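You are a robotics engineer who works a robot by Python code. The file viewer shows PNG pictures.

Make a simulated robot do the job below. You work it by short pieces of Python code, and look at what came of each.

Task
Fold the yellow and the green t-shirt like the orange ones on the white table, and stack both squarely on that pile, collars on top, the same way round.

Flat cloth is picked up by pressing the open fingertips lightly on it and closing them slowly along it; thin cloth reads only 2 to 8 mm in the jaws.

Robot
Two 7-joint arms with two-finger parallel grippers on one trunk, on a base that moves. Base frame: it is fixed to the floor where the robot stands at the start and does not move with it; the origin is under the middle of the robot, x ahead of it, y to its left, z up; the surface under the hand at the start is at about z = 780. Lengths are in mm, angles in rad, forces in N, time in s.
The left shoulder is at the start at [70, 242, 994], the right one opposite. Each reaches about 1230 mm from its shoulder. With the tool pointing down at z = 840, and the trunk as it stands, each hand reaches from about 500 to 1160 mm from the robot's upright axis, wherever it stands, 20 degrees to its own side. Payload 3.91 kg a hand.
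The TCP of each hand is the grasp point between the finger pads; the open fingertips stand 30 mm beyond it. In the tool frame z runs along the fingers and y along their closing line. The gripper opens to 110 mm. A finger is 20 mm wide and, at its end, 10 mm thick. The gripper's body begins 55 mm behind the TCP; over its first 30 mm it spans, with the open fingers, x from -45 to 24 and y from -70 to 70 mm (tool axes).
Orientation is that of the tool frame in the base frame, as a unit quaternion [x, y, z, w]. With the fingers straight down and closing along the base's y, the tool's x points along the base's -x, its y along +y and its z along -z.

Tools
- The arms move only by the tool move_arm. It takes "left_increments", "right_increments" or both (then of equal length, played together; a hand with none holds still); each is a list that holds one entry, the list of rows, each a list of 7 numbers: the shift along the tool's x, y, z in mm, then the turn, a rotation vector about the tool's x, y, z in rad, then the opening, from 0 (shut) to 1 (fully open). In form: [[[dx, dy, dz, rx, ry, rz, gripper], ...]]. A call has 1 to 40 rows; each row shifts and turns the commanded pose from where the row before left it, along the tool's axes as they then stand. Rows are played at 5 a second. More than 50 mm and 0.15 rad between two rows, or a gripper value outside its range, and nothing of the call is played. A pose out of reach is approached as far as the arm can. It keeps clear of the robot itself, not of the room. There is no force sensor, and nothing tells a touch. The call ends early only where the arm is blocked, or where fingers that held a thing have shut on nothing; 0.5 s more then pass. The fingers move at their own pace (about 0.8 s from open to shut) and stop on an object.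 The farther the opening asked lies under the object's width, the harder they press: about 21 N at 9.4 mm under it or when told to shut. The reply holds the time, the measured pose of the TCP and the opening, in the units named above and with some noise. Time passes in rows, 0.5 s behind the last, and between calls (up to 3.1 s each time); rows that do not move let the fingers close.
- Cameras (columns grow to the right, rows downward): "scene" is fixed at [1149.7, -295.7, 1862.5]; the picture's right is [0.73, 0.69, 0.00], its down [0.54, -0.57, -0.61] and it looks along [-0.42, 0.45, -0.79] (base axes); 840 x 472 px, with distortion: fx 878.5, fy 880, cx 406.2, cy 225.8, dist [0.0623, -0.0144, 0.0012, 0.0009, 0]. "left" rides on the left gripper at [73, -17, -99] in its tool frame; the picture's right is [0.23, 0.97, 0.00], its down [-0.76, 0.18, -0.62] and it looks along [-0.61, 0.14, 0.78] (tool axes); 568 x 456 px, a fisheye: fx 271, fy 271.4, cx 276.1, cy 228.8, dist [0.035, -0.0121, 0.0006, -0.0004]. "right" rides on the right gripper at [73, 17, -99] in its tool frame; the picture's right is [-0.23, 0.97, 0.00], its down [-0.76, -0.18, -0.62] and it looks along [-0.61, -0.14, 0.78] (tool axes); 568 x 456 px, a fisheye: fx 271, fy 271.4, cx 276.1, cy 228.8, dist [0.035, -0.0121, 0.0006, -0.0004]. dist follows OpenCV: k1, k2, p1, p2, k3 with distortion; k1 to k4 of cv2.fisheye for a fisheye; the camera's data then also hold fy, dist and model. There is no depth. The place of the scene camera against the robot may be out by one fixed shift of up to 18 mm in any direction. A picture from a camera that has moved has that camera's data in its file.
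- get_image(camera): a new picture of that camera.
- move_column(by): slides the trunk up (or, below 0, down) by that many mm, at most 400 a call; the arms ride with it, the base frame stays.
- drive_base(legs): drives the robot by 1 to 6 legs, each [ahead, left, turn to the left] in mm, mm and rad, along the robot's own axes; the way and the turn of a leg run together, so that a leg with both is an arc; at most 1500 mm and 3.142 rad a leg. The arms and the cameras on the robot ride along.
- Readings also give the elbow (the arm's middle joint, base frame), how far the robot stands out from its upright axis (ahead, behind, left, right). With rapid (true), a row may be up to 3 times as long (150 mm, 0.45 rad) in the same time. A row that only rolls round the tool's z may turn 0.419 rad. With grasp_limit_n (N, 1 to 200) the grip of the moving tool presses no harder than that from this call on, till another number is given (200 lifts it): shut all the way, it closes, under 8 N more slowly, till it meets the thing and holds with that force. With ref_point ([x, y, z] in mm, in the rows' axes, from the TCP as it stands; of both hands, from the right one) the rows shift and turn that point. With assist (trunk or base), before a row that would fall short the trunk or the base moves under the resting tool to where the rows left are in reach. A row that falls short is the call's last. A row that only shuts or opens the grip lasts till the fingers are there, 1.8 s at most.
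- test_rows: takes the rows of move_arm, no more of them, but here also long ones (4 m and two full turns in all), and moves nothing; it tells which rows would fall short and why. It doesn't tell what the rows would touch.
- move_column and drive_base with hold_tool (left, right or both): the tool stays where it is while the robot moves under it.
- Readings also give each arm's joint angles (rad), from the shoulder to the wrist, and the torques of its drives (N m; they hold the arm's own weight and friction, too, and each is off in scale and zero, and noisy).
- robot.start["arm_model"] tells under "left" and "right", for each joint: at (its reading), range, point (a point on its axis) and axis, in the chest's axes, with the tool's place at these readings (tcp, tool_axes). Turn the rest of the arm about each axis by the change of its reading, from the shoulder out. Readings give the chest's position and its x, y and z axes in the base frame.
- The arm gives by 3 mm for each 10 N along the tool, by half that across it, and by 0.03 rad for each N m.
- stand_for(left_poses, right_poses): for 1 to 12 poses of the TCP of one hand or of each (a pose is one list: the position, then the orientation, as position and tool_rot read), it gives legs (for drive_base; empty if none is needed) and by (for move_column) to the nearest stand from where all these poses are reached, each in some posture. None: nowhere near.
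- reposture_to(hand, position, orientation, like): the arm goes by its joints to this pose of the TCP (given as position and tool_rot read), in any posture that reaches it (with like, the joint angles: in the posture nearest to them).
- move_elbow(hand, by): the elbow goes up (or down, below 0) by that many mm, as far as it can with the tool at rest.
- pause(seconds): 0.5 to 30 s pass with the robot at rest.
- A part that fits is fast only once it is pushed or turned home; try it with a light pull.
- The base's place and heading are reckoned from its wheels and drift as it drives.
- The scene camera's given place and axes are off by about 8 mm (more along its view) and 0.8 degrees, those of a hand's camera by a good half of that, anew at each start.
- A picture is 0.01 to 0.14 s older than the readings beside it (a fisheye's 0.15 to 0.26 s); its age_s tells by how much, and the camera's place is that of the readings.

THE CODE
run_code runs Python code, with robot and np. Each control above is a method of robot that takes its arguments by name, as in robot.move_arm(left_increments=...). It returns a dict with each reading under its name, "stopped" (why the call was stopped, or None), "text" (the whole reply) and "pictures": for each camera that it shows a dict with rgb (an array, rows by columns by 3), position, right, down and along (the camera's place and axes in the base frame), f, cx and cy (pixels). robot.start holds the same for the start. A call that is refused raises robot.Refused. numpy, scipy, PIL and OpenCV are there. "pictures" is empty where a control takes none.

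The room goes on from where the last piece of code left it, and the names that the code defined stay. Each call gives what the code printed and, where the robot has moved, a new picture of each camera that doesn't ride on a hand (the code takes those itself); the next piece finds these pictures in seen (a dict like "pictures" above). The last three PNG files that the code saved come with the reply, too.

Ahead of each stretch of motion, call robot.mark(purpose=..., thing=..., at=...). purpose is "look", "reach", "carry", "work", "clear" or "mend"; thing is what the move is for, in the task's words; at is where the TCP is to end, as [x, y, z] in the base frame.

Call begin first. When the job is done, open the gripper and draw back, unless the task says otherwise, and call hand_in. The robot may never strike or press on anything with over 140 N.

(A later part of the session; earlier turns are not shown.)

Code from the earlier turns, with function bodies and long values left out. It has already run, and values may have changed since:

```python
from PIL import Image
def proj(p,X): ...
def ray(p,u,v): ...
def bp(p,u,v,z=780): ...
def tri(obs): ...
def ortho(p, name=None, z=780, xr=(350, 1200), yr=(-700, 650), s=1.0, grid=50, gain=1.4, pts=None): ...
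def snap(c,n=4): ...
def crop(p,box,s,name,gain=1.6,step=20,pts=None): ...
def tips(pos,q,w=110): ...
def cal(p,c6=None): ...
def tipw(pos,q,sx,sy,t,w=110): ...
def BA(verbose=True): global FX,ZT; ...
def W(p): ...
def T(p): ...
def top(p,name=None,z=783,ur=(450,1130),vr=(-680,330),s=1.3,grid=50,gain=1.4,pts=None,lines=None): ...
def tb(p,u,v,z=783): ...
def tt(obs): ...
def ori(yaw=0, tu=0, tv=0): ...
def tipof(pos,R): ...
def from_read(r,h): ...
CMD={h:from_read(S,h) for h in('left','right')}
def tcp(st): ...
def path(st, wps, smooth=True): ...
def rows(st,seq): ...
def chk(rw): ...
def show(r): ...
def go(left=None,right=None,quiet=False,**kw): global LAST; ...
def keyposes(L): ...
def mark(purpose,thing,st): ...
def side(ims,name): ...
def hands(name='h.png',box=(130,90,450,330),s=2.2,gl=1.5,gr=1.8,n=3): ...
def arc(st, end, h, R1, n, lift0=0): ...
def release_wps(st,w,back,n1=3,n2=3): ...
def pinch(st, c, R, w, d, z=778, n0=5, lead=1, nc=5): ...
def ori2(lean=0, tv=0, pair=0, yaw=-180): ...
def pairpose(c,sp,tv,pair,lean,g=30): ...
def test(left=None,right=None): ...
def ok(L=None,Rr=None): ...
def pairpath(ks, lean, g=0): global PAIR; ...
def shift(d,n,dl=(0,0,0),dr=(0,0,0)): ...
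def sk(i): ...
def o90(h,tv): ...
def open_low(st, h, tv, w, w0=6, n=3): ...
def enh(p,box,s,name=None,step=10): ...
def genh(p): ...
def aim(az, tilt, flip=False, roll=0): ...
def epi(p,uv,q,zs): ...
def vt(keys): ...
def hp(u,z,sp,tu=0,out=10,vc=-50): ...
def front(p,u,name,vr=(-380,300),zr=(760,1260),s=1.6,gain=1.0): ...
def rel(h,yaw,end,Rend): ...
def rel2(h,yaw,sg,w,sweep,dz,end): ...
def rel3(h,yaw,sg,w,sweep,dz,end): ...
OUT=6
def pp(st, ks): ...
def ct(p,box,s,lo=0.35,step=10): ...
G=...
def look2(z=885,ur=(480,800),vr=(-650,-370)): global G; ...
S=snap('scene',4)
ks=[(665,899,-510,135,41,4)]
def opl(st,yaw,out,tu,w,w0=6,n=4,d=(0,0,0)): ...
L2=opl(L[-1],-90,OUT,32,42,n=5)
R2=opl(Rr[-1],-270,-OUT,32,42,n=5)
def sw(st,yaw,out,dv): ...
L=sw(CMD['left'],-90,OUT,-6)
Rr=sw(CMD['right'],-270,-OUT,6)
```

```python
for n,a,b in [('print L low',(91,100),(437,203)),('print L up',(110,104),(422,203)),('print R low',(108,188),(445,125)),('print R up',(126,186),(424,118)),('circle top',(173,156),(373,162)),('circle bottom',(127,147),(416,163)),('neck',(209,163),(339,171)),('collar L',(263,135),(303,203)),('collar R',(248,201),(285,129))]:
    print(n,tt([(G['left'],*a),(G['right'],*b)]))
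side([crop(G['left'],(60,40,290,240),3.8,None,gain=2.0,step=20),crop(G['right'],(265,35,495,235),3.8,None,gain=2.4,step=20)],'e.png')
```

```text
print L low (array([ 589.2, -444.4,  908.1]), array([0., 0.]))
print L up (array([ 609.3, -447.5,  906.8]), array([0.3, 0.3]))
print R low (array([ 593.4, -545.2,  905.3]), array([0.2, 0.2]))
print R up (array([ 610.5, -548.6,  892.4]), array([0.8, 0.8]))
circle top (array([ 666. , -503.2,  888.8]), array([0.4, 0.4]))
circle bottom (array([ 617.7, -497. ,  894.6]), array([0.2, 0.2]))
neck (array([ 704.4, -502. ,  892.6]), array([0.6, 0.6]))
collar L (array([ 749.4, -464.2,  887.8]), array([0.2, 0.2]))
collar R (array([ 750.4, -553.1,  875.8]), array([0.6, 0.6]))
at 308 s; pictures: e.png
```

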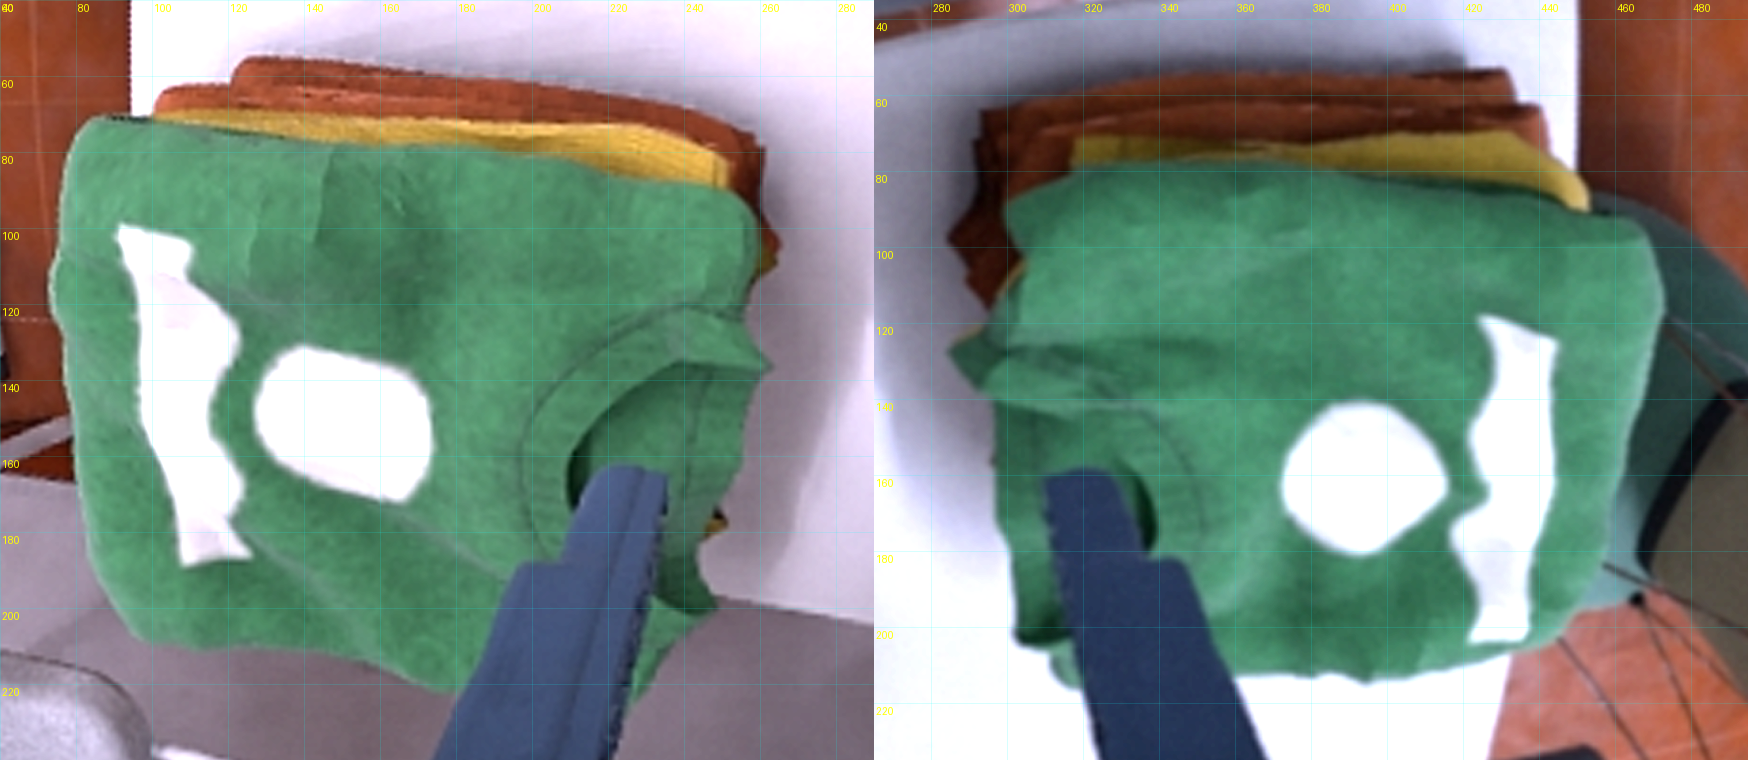

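```python
def pat(st,yaw,out,v):
    R=ori(yaw,0,out);sg=np.sign(out)
    return path(st,[((640,v+sg*8,960),R,36,6),((604,v,922),R,36,3),((602,v,868),R,36,5),(None,None,None,2),((604,v,925),None,None,3),((630,v+sg*35,1010),ori(yaw,0,sg*10),60,4)])
L=pat(CMD['left'],-90,13,-461);Rr=pat(CMD['right'],-270,-13,-549)
print(chk(rows(CMD['left'],L)))
if ok(L,Rr):
    mark('work','the folded t-shirts, pat the fold flat',Rr[14])
    go(L[:16],Rr[:16])
    mark('clear','the pile',Rr[-1])
    go(L[16:],Rr[16:])
    look2(890)
```

```text
(np.float64(27.4), np.float64(0.02))
every row is in reach
left tip [ 599.1 -460.7  868.1] err [-2.9  0.3  0.1] ang 0.005 grip 35.9 
   q [1.939, 0.175, -1.82, 1.658, 1.869, -1.147, 0.197] tq [49.04, 4.13, 18.89, -6.1, -0.31, -0.16, 0.04] elb [ 644.   85. 1178.]
right tip [ 601.3 -549.4  869.5] err [-0.7 -0.4  1.5] ang 0.007 grip 36.0 
   q [2.136, 0.941, -2.136, 1.799, -1.065, 1.325, 1.915] tq [37.97, -15.4, 15.87, -4.86, -0.06, 0.14, -0.25] elb [ 121. -748. 1160.]
t 312.4 stopped None
left tip [ 626.6 -426.1 1010.2] err [-3.4 -0.1  0.2] ang 0.002 grip 60.1 
   q [2.058, 0.225, -1.731, 1.578, 2.019, -1.349, 0.086] tq [47.9, 3.39, 17.86, -8.09, -0.29, -0.2, 0.08] elb [ 625.  119. 1239.]
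right tip [ 629.3 -584.2 1011.4] err [-0.7 -0.2  1.4] ang 0.005 grip 59.9 
   q [2.248, 0.869, -2.082, 1.614, -0.991, 1.534, 1.852] tq [38.94, -15.44, 14.77, -6.92, -0.15, 0.18, -0.09] elb [ 131. -724. 1213.]
t 314.5 stopped None
at 315 s; pictures: scene, b.png, c.png
```

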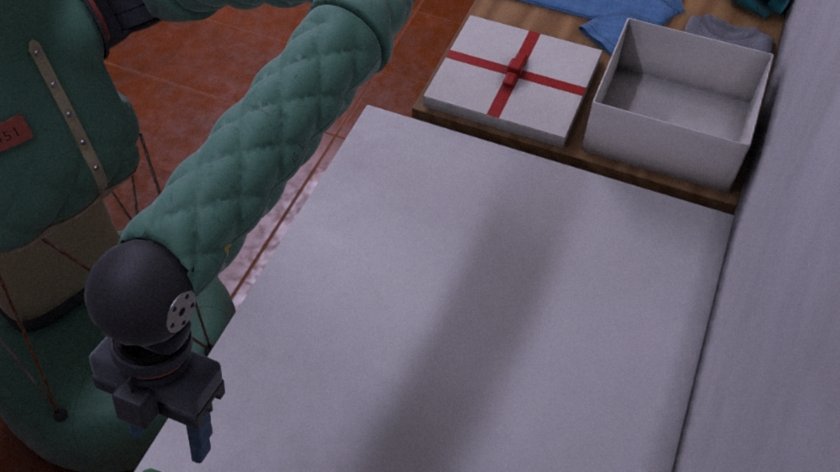

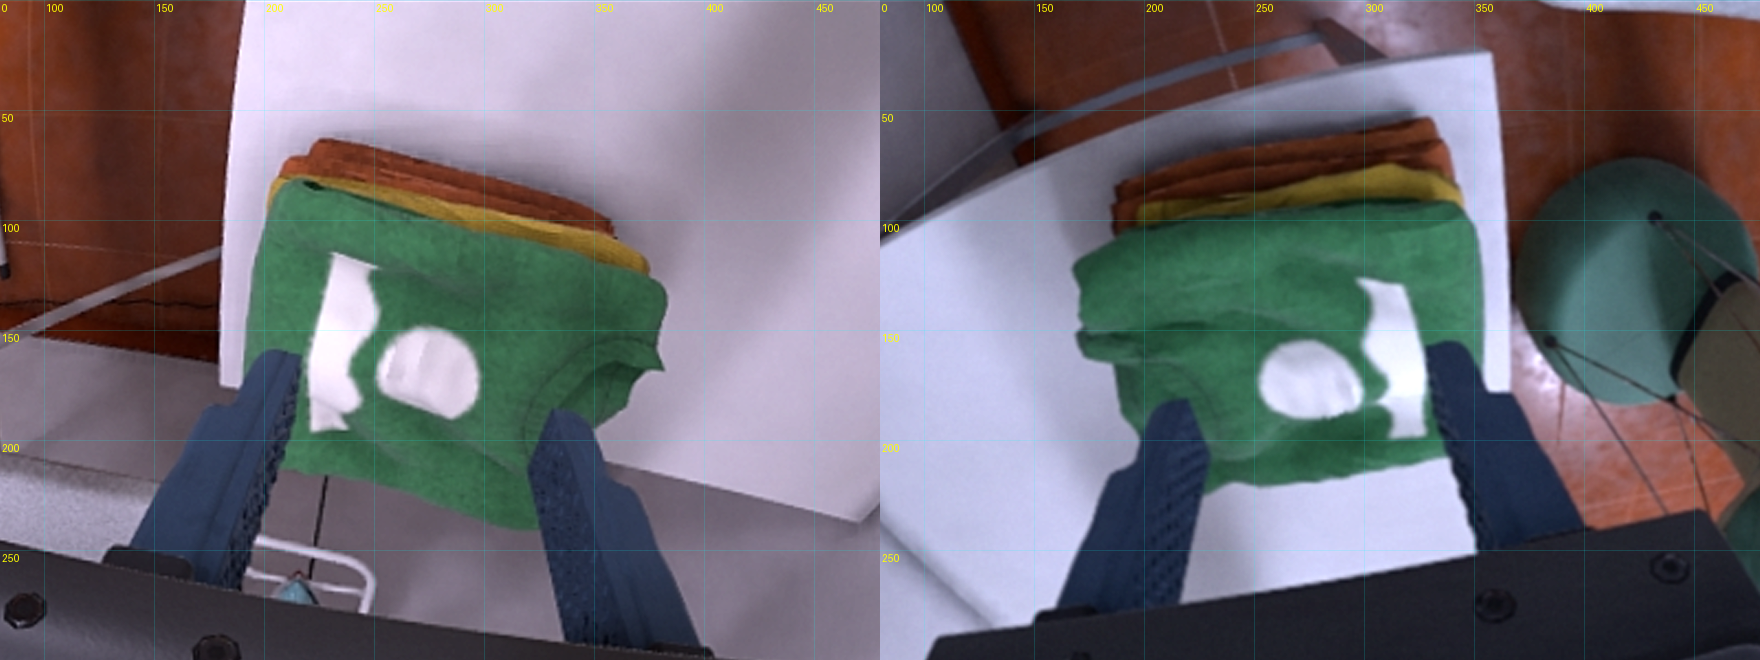

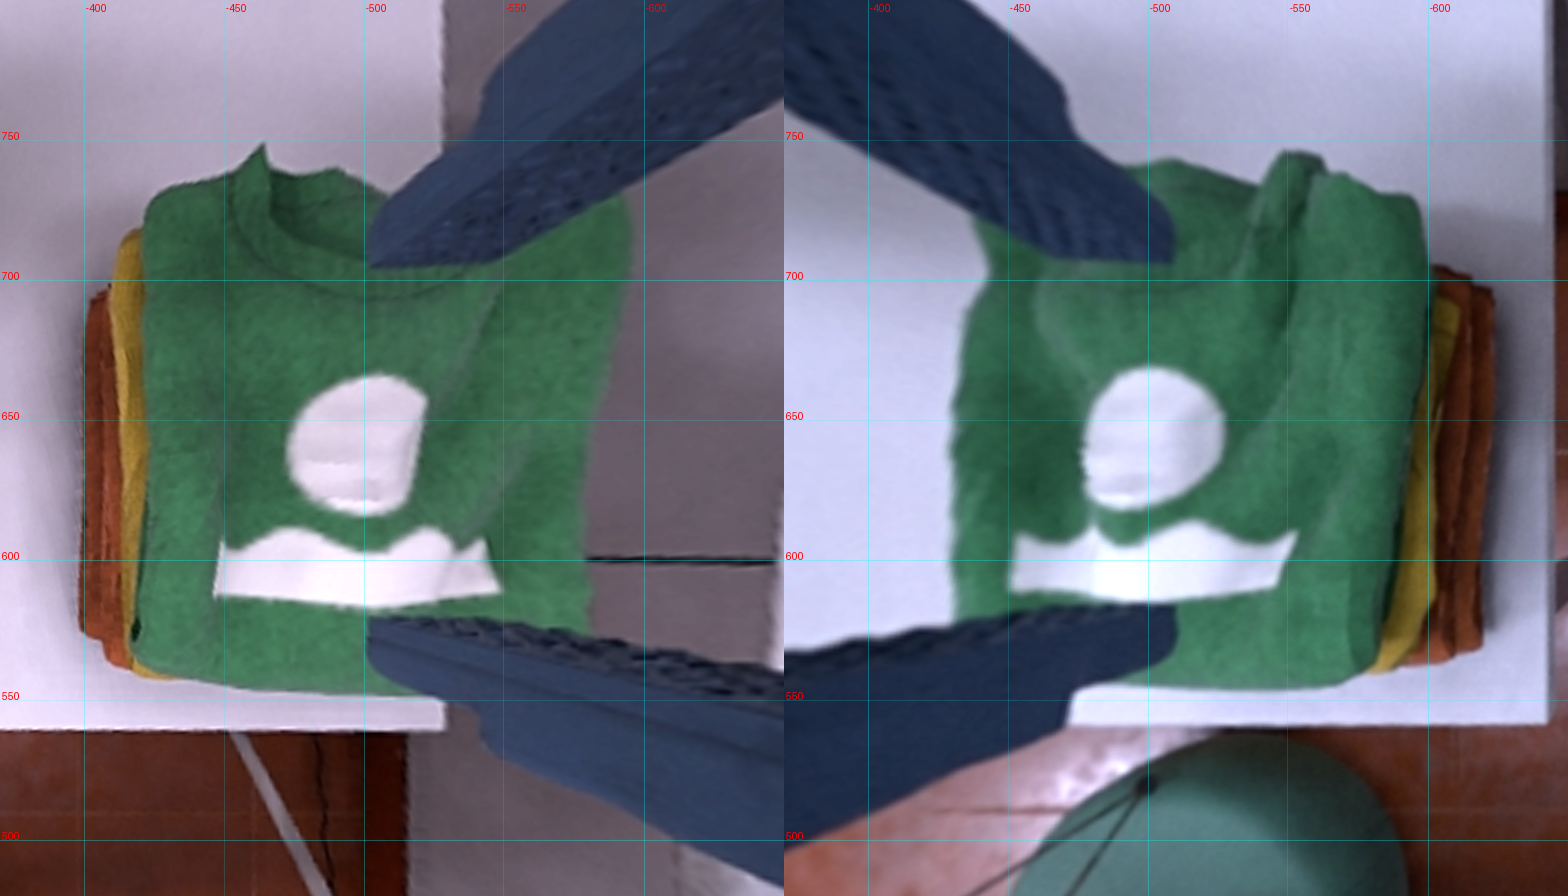

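```python
for n,a,b in [('print L low',(231,115),(328,199)),('print R low',(221,196),(318,129)),('print R up',(238,195),(297,126))]:
    print(n,tt([(G['left'],*a),(G['right'],*b)]))
L=path(CMD['left'],[((615,-230,1090),ori(-90,0,14),110,8)]);Rr=path(CMD['right'],[((600,-610,1130),ori(-270,0,-6),110,8)])
if ok(L,Rr):
    mark('clear','the pile',Rr[-1])
    go(L,Rr)
    robot.pause(seconds=1.0)
    G={c:snap(c,5) for c in ['scene','left','right']}
    side([crop(G['left'],(0,0,568,456),1.5,None,gain=1.5,step=0),crop(G['right'],(0,0,568,456),1.5,None,gain=1.8,step=0)],'b.png')
    side([crop(G['left'],(190,130,380,290),4.5,None,gain=1.8,step=0),crop(G['right'],(160,40,350,200),4.5,None,gain=2.1,step=0)],'c.png')
    s0=robot.start['pictures']['scene']['rgb']
    side([Image.fromarray(np.clip(s0*1.4,0,255).astype(np.uint8)),Image.fromarray(np.clip(G['scene']['rgb']*1.4,0,255).astype(np.uint8))],'e.png')
```

```text
print L low (array([ 588.1, -447.1,  888.8]), array([1., 1.]))
print R low (array([ 589.5, -546.7,  892.1]), array([0.7, 0.7]))
print R up (array([ 608.6, -549.3,  882.2]), array([1., 1.]))
every row is in reach
left tip [ 611.3 -228.8 1091.1] err [-3.7  1.2  1.1] ang 0.007 grip 109.9 
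   q [2.168, 0.595, -1.663, 1.897, 2.087, -1.407, 0.08] tq [40.72, -6.01, 17.4, -8.41, -0.27, -0.01, 0.03] elb [ 608.  326. 1254.]
right tip [ 598.8 -608.6 1132.6] err [-1.2  1.4  2.6] ang 0.006 grip 110.0 
   q [2.381, 0.86, -2.061, 1.536, -0.981, 1.712, 1.822] tq [37.06, -18.63, 14.43, -7.65, -0.28, 0.3, -0.23] elb [ 105. -710. 1255.]
t 317.2 stopped None
at 318 s; pictures: scene, b.png, c.png, e.png
```

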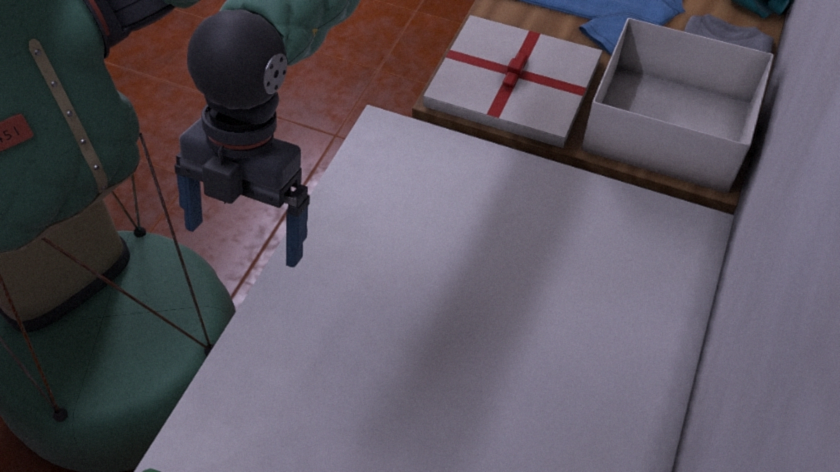

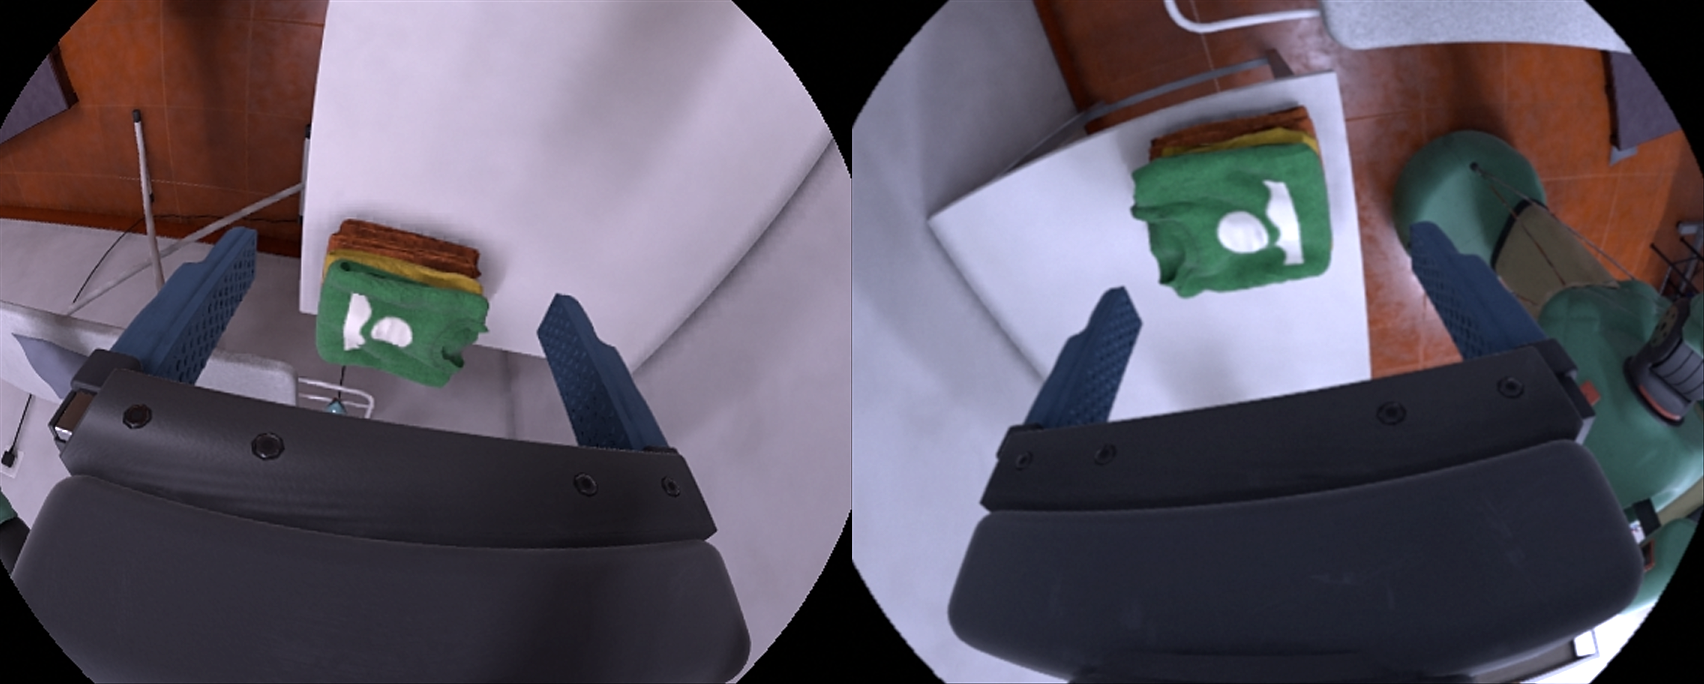

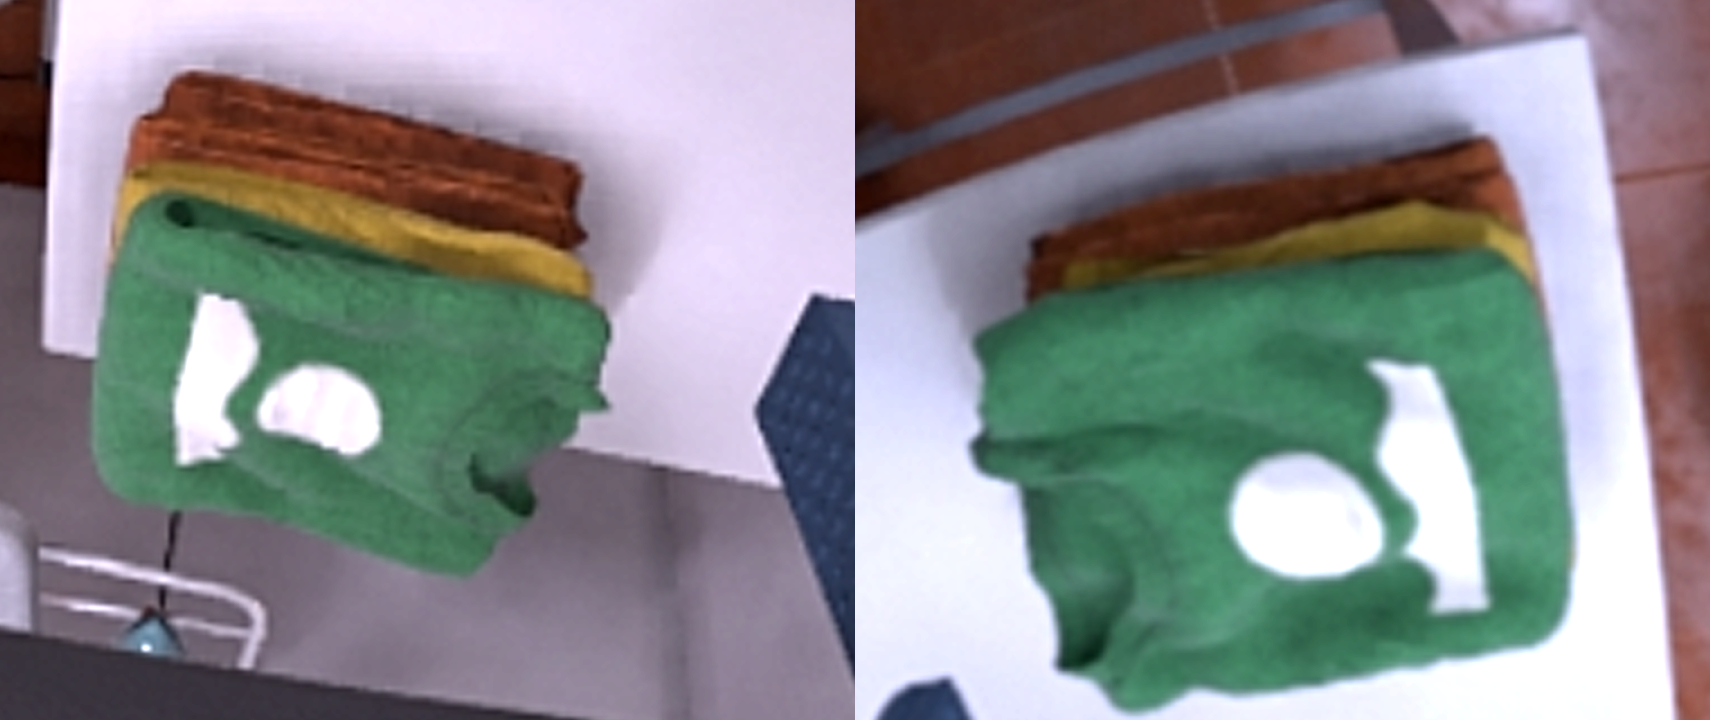

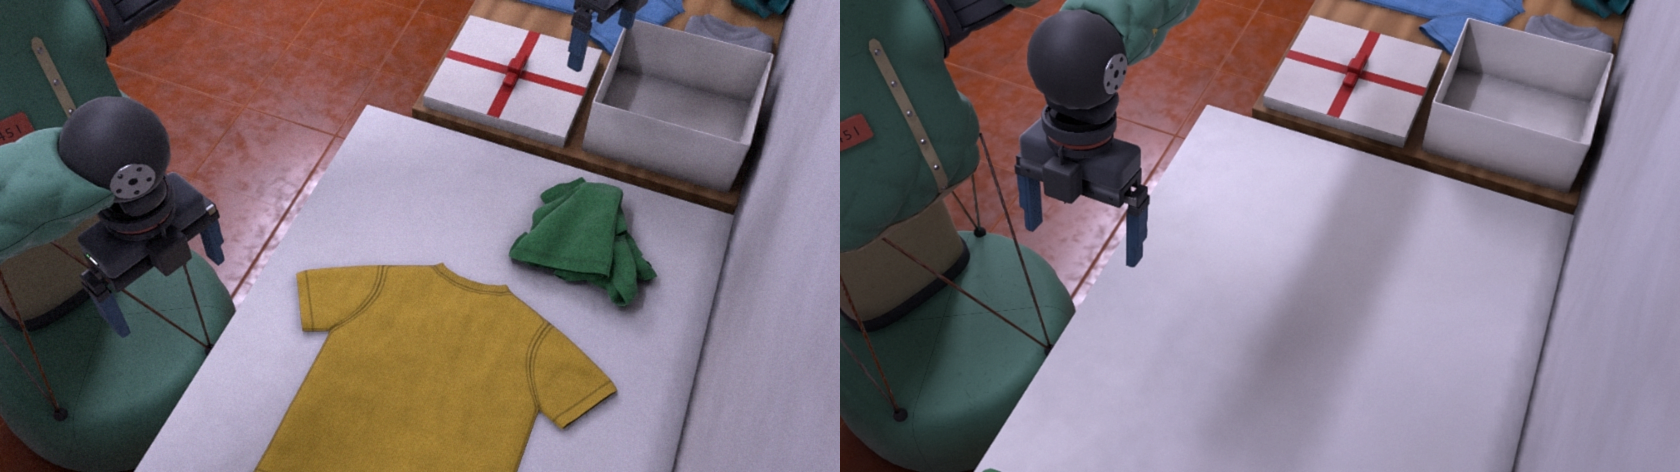

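Request:
hand_in()

```text
Handed in.
```

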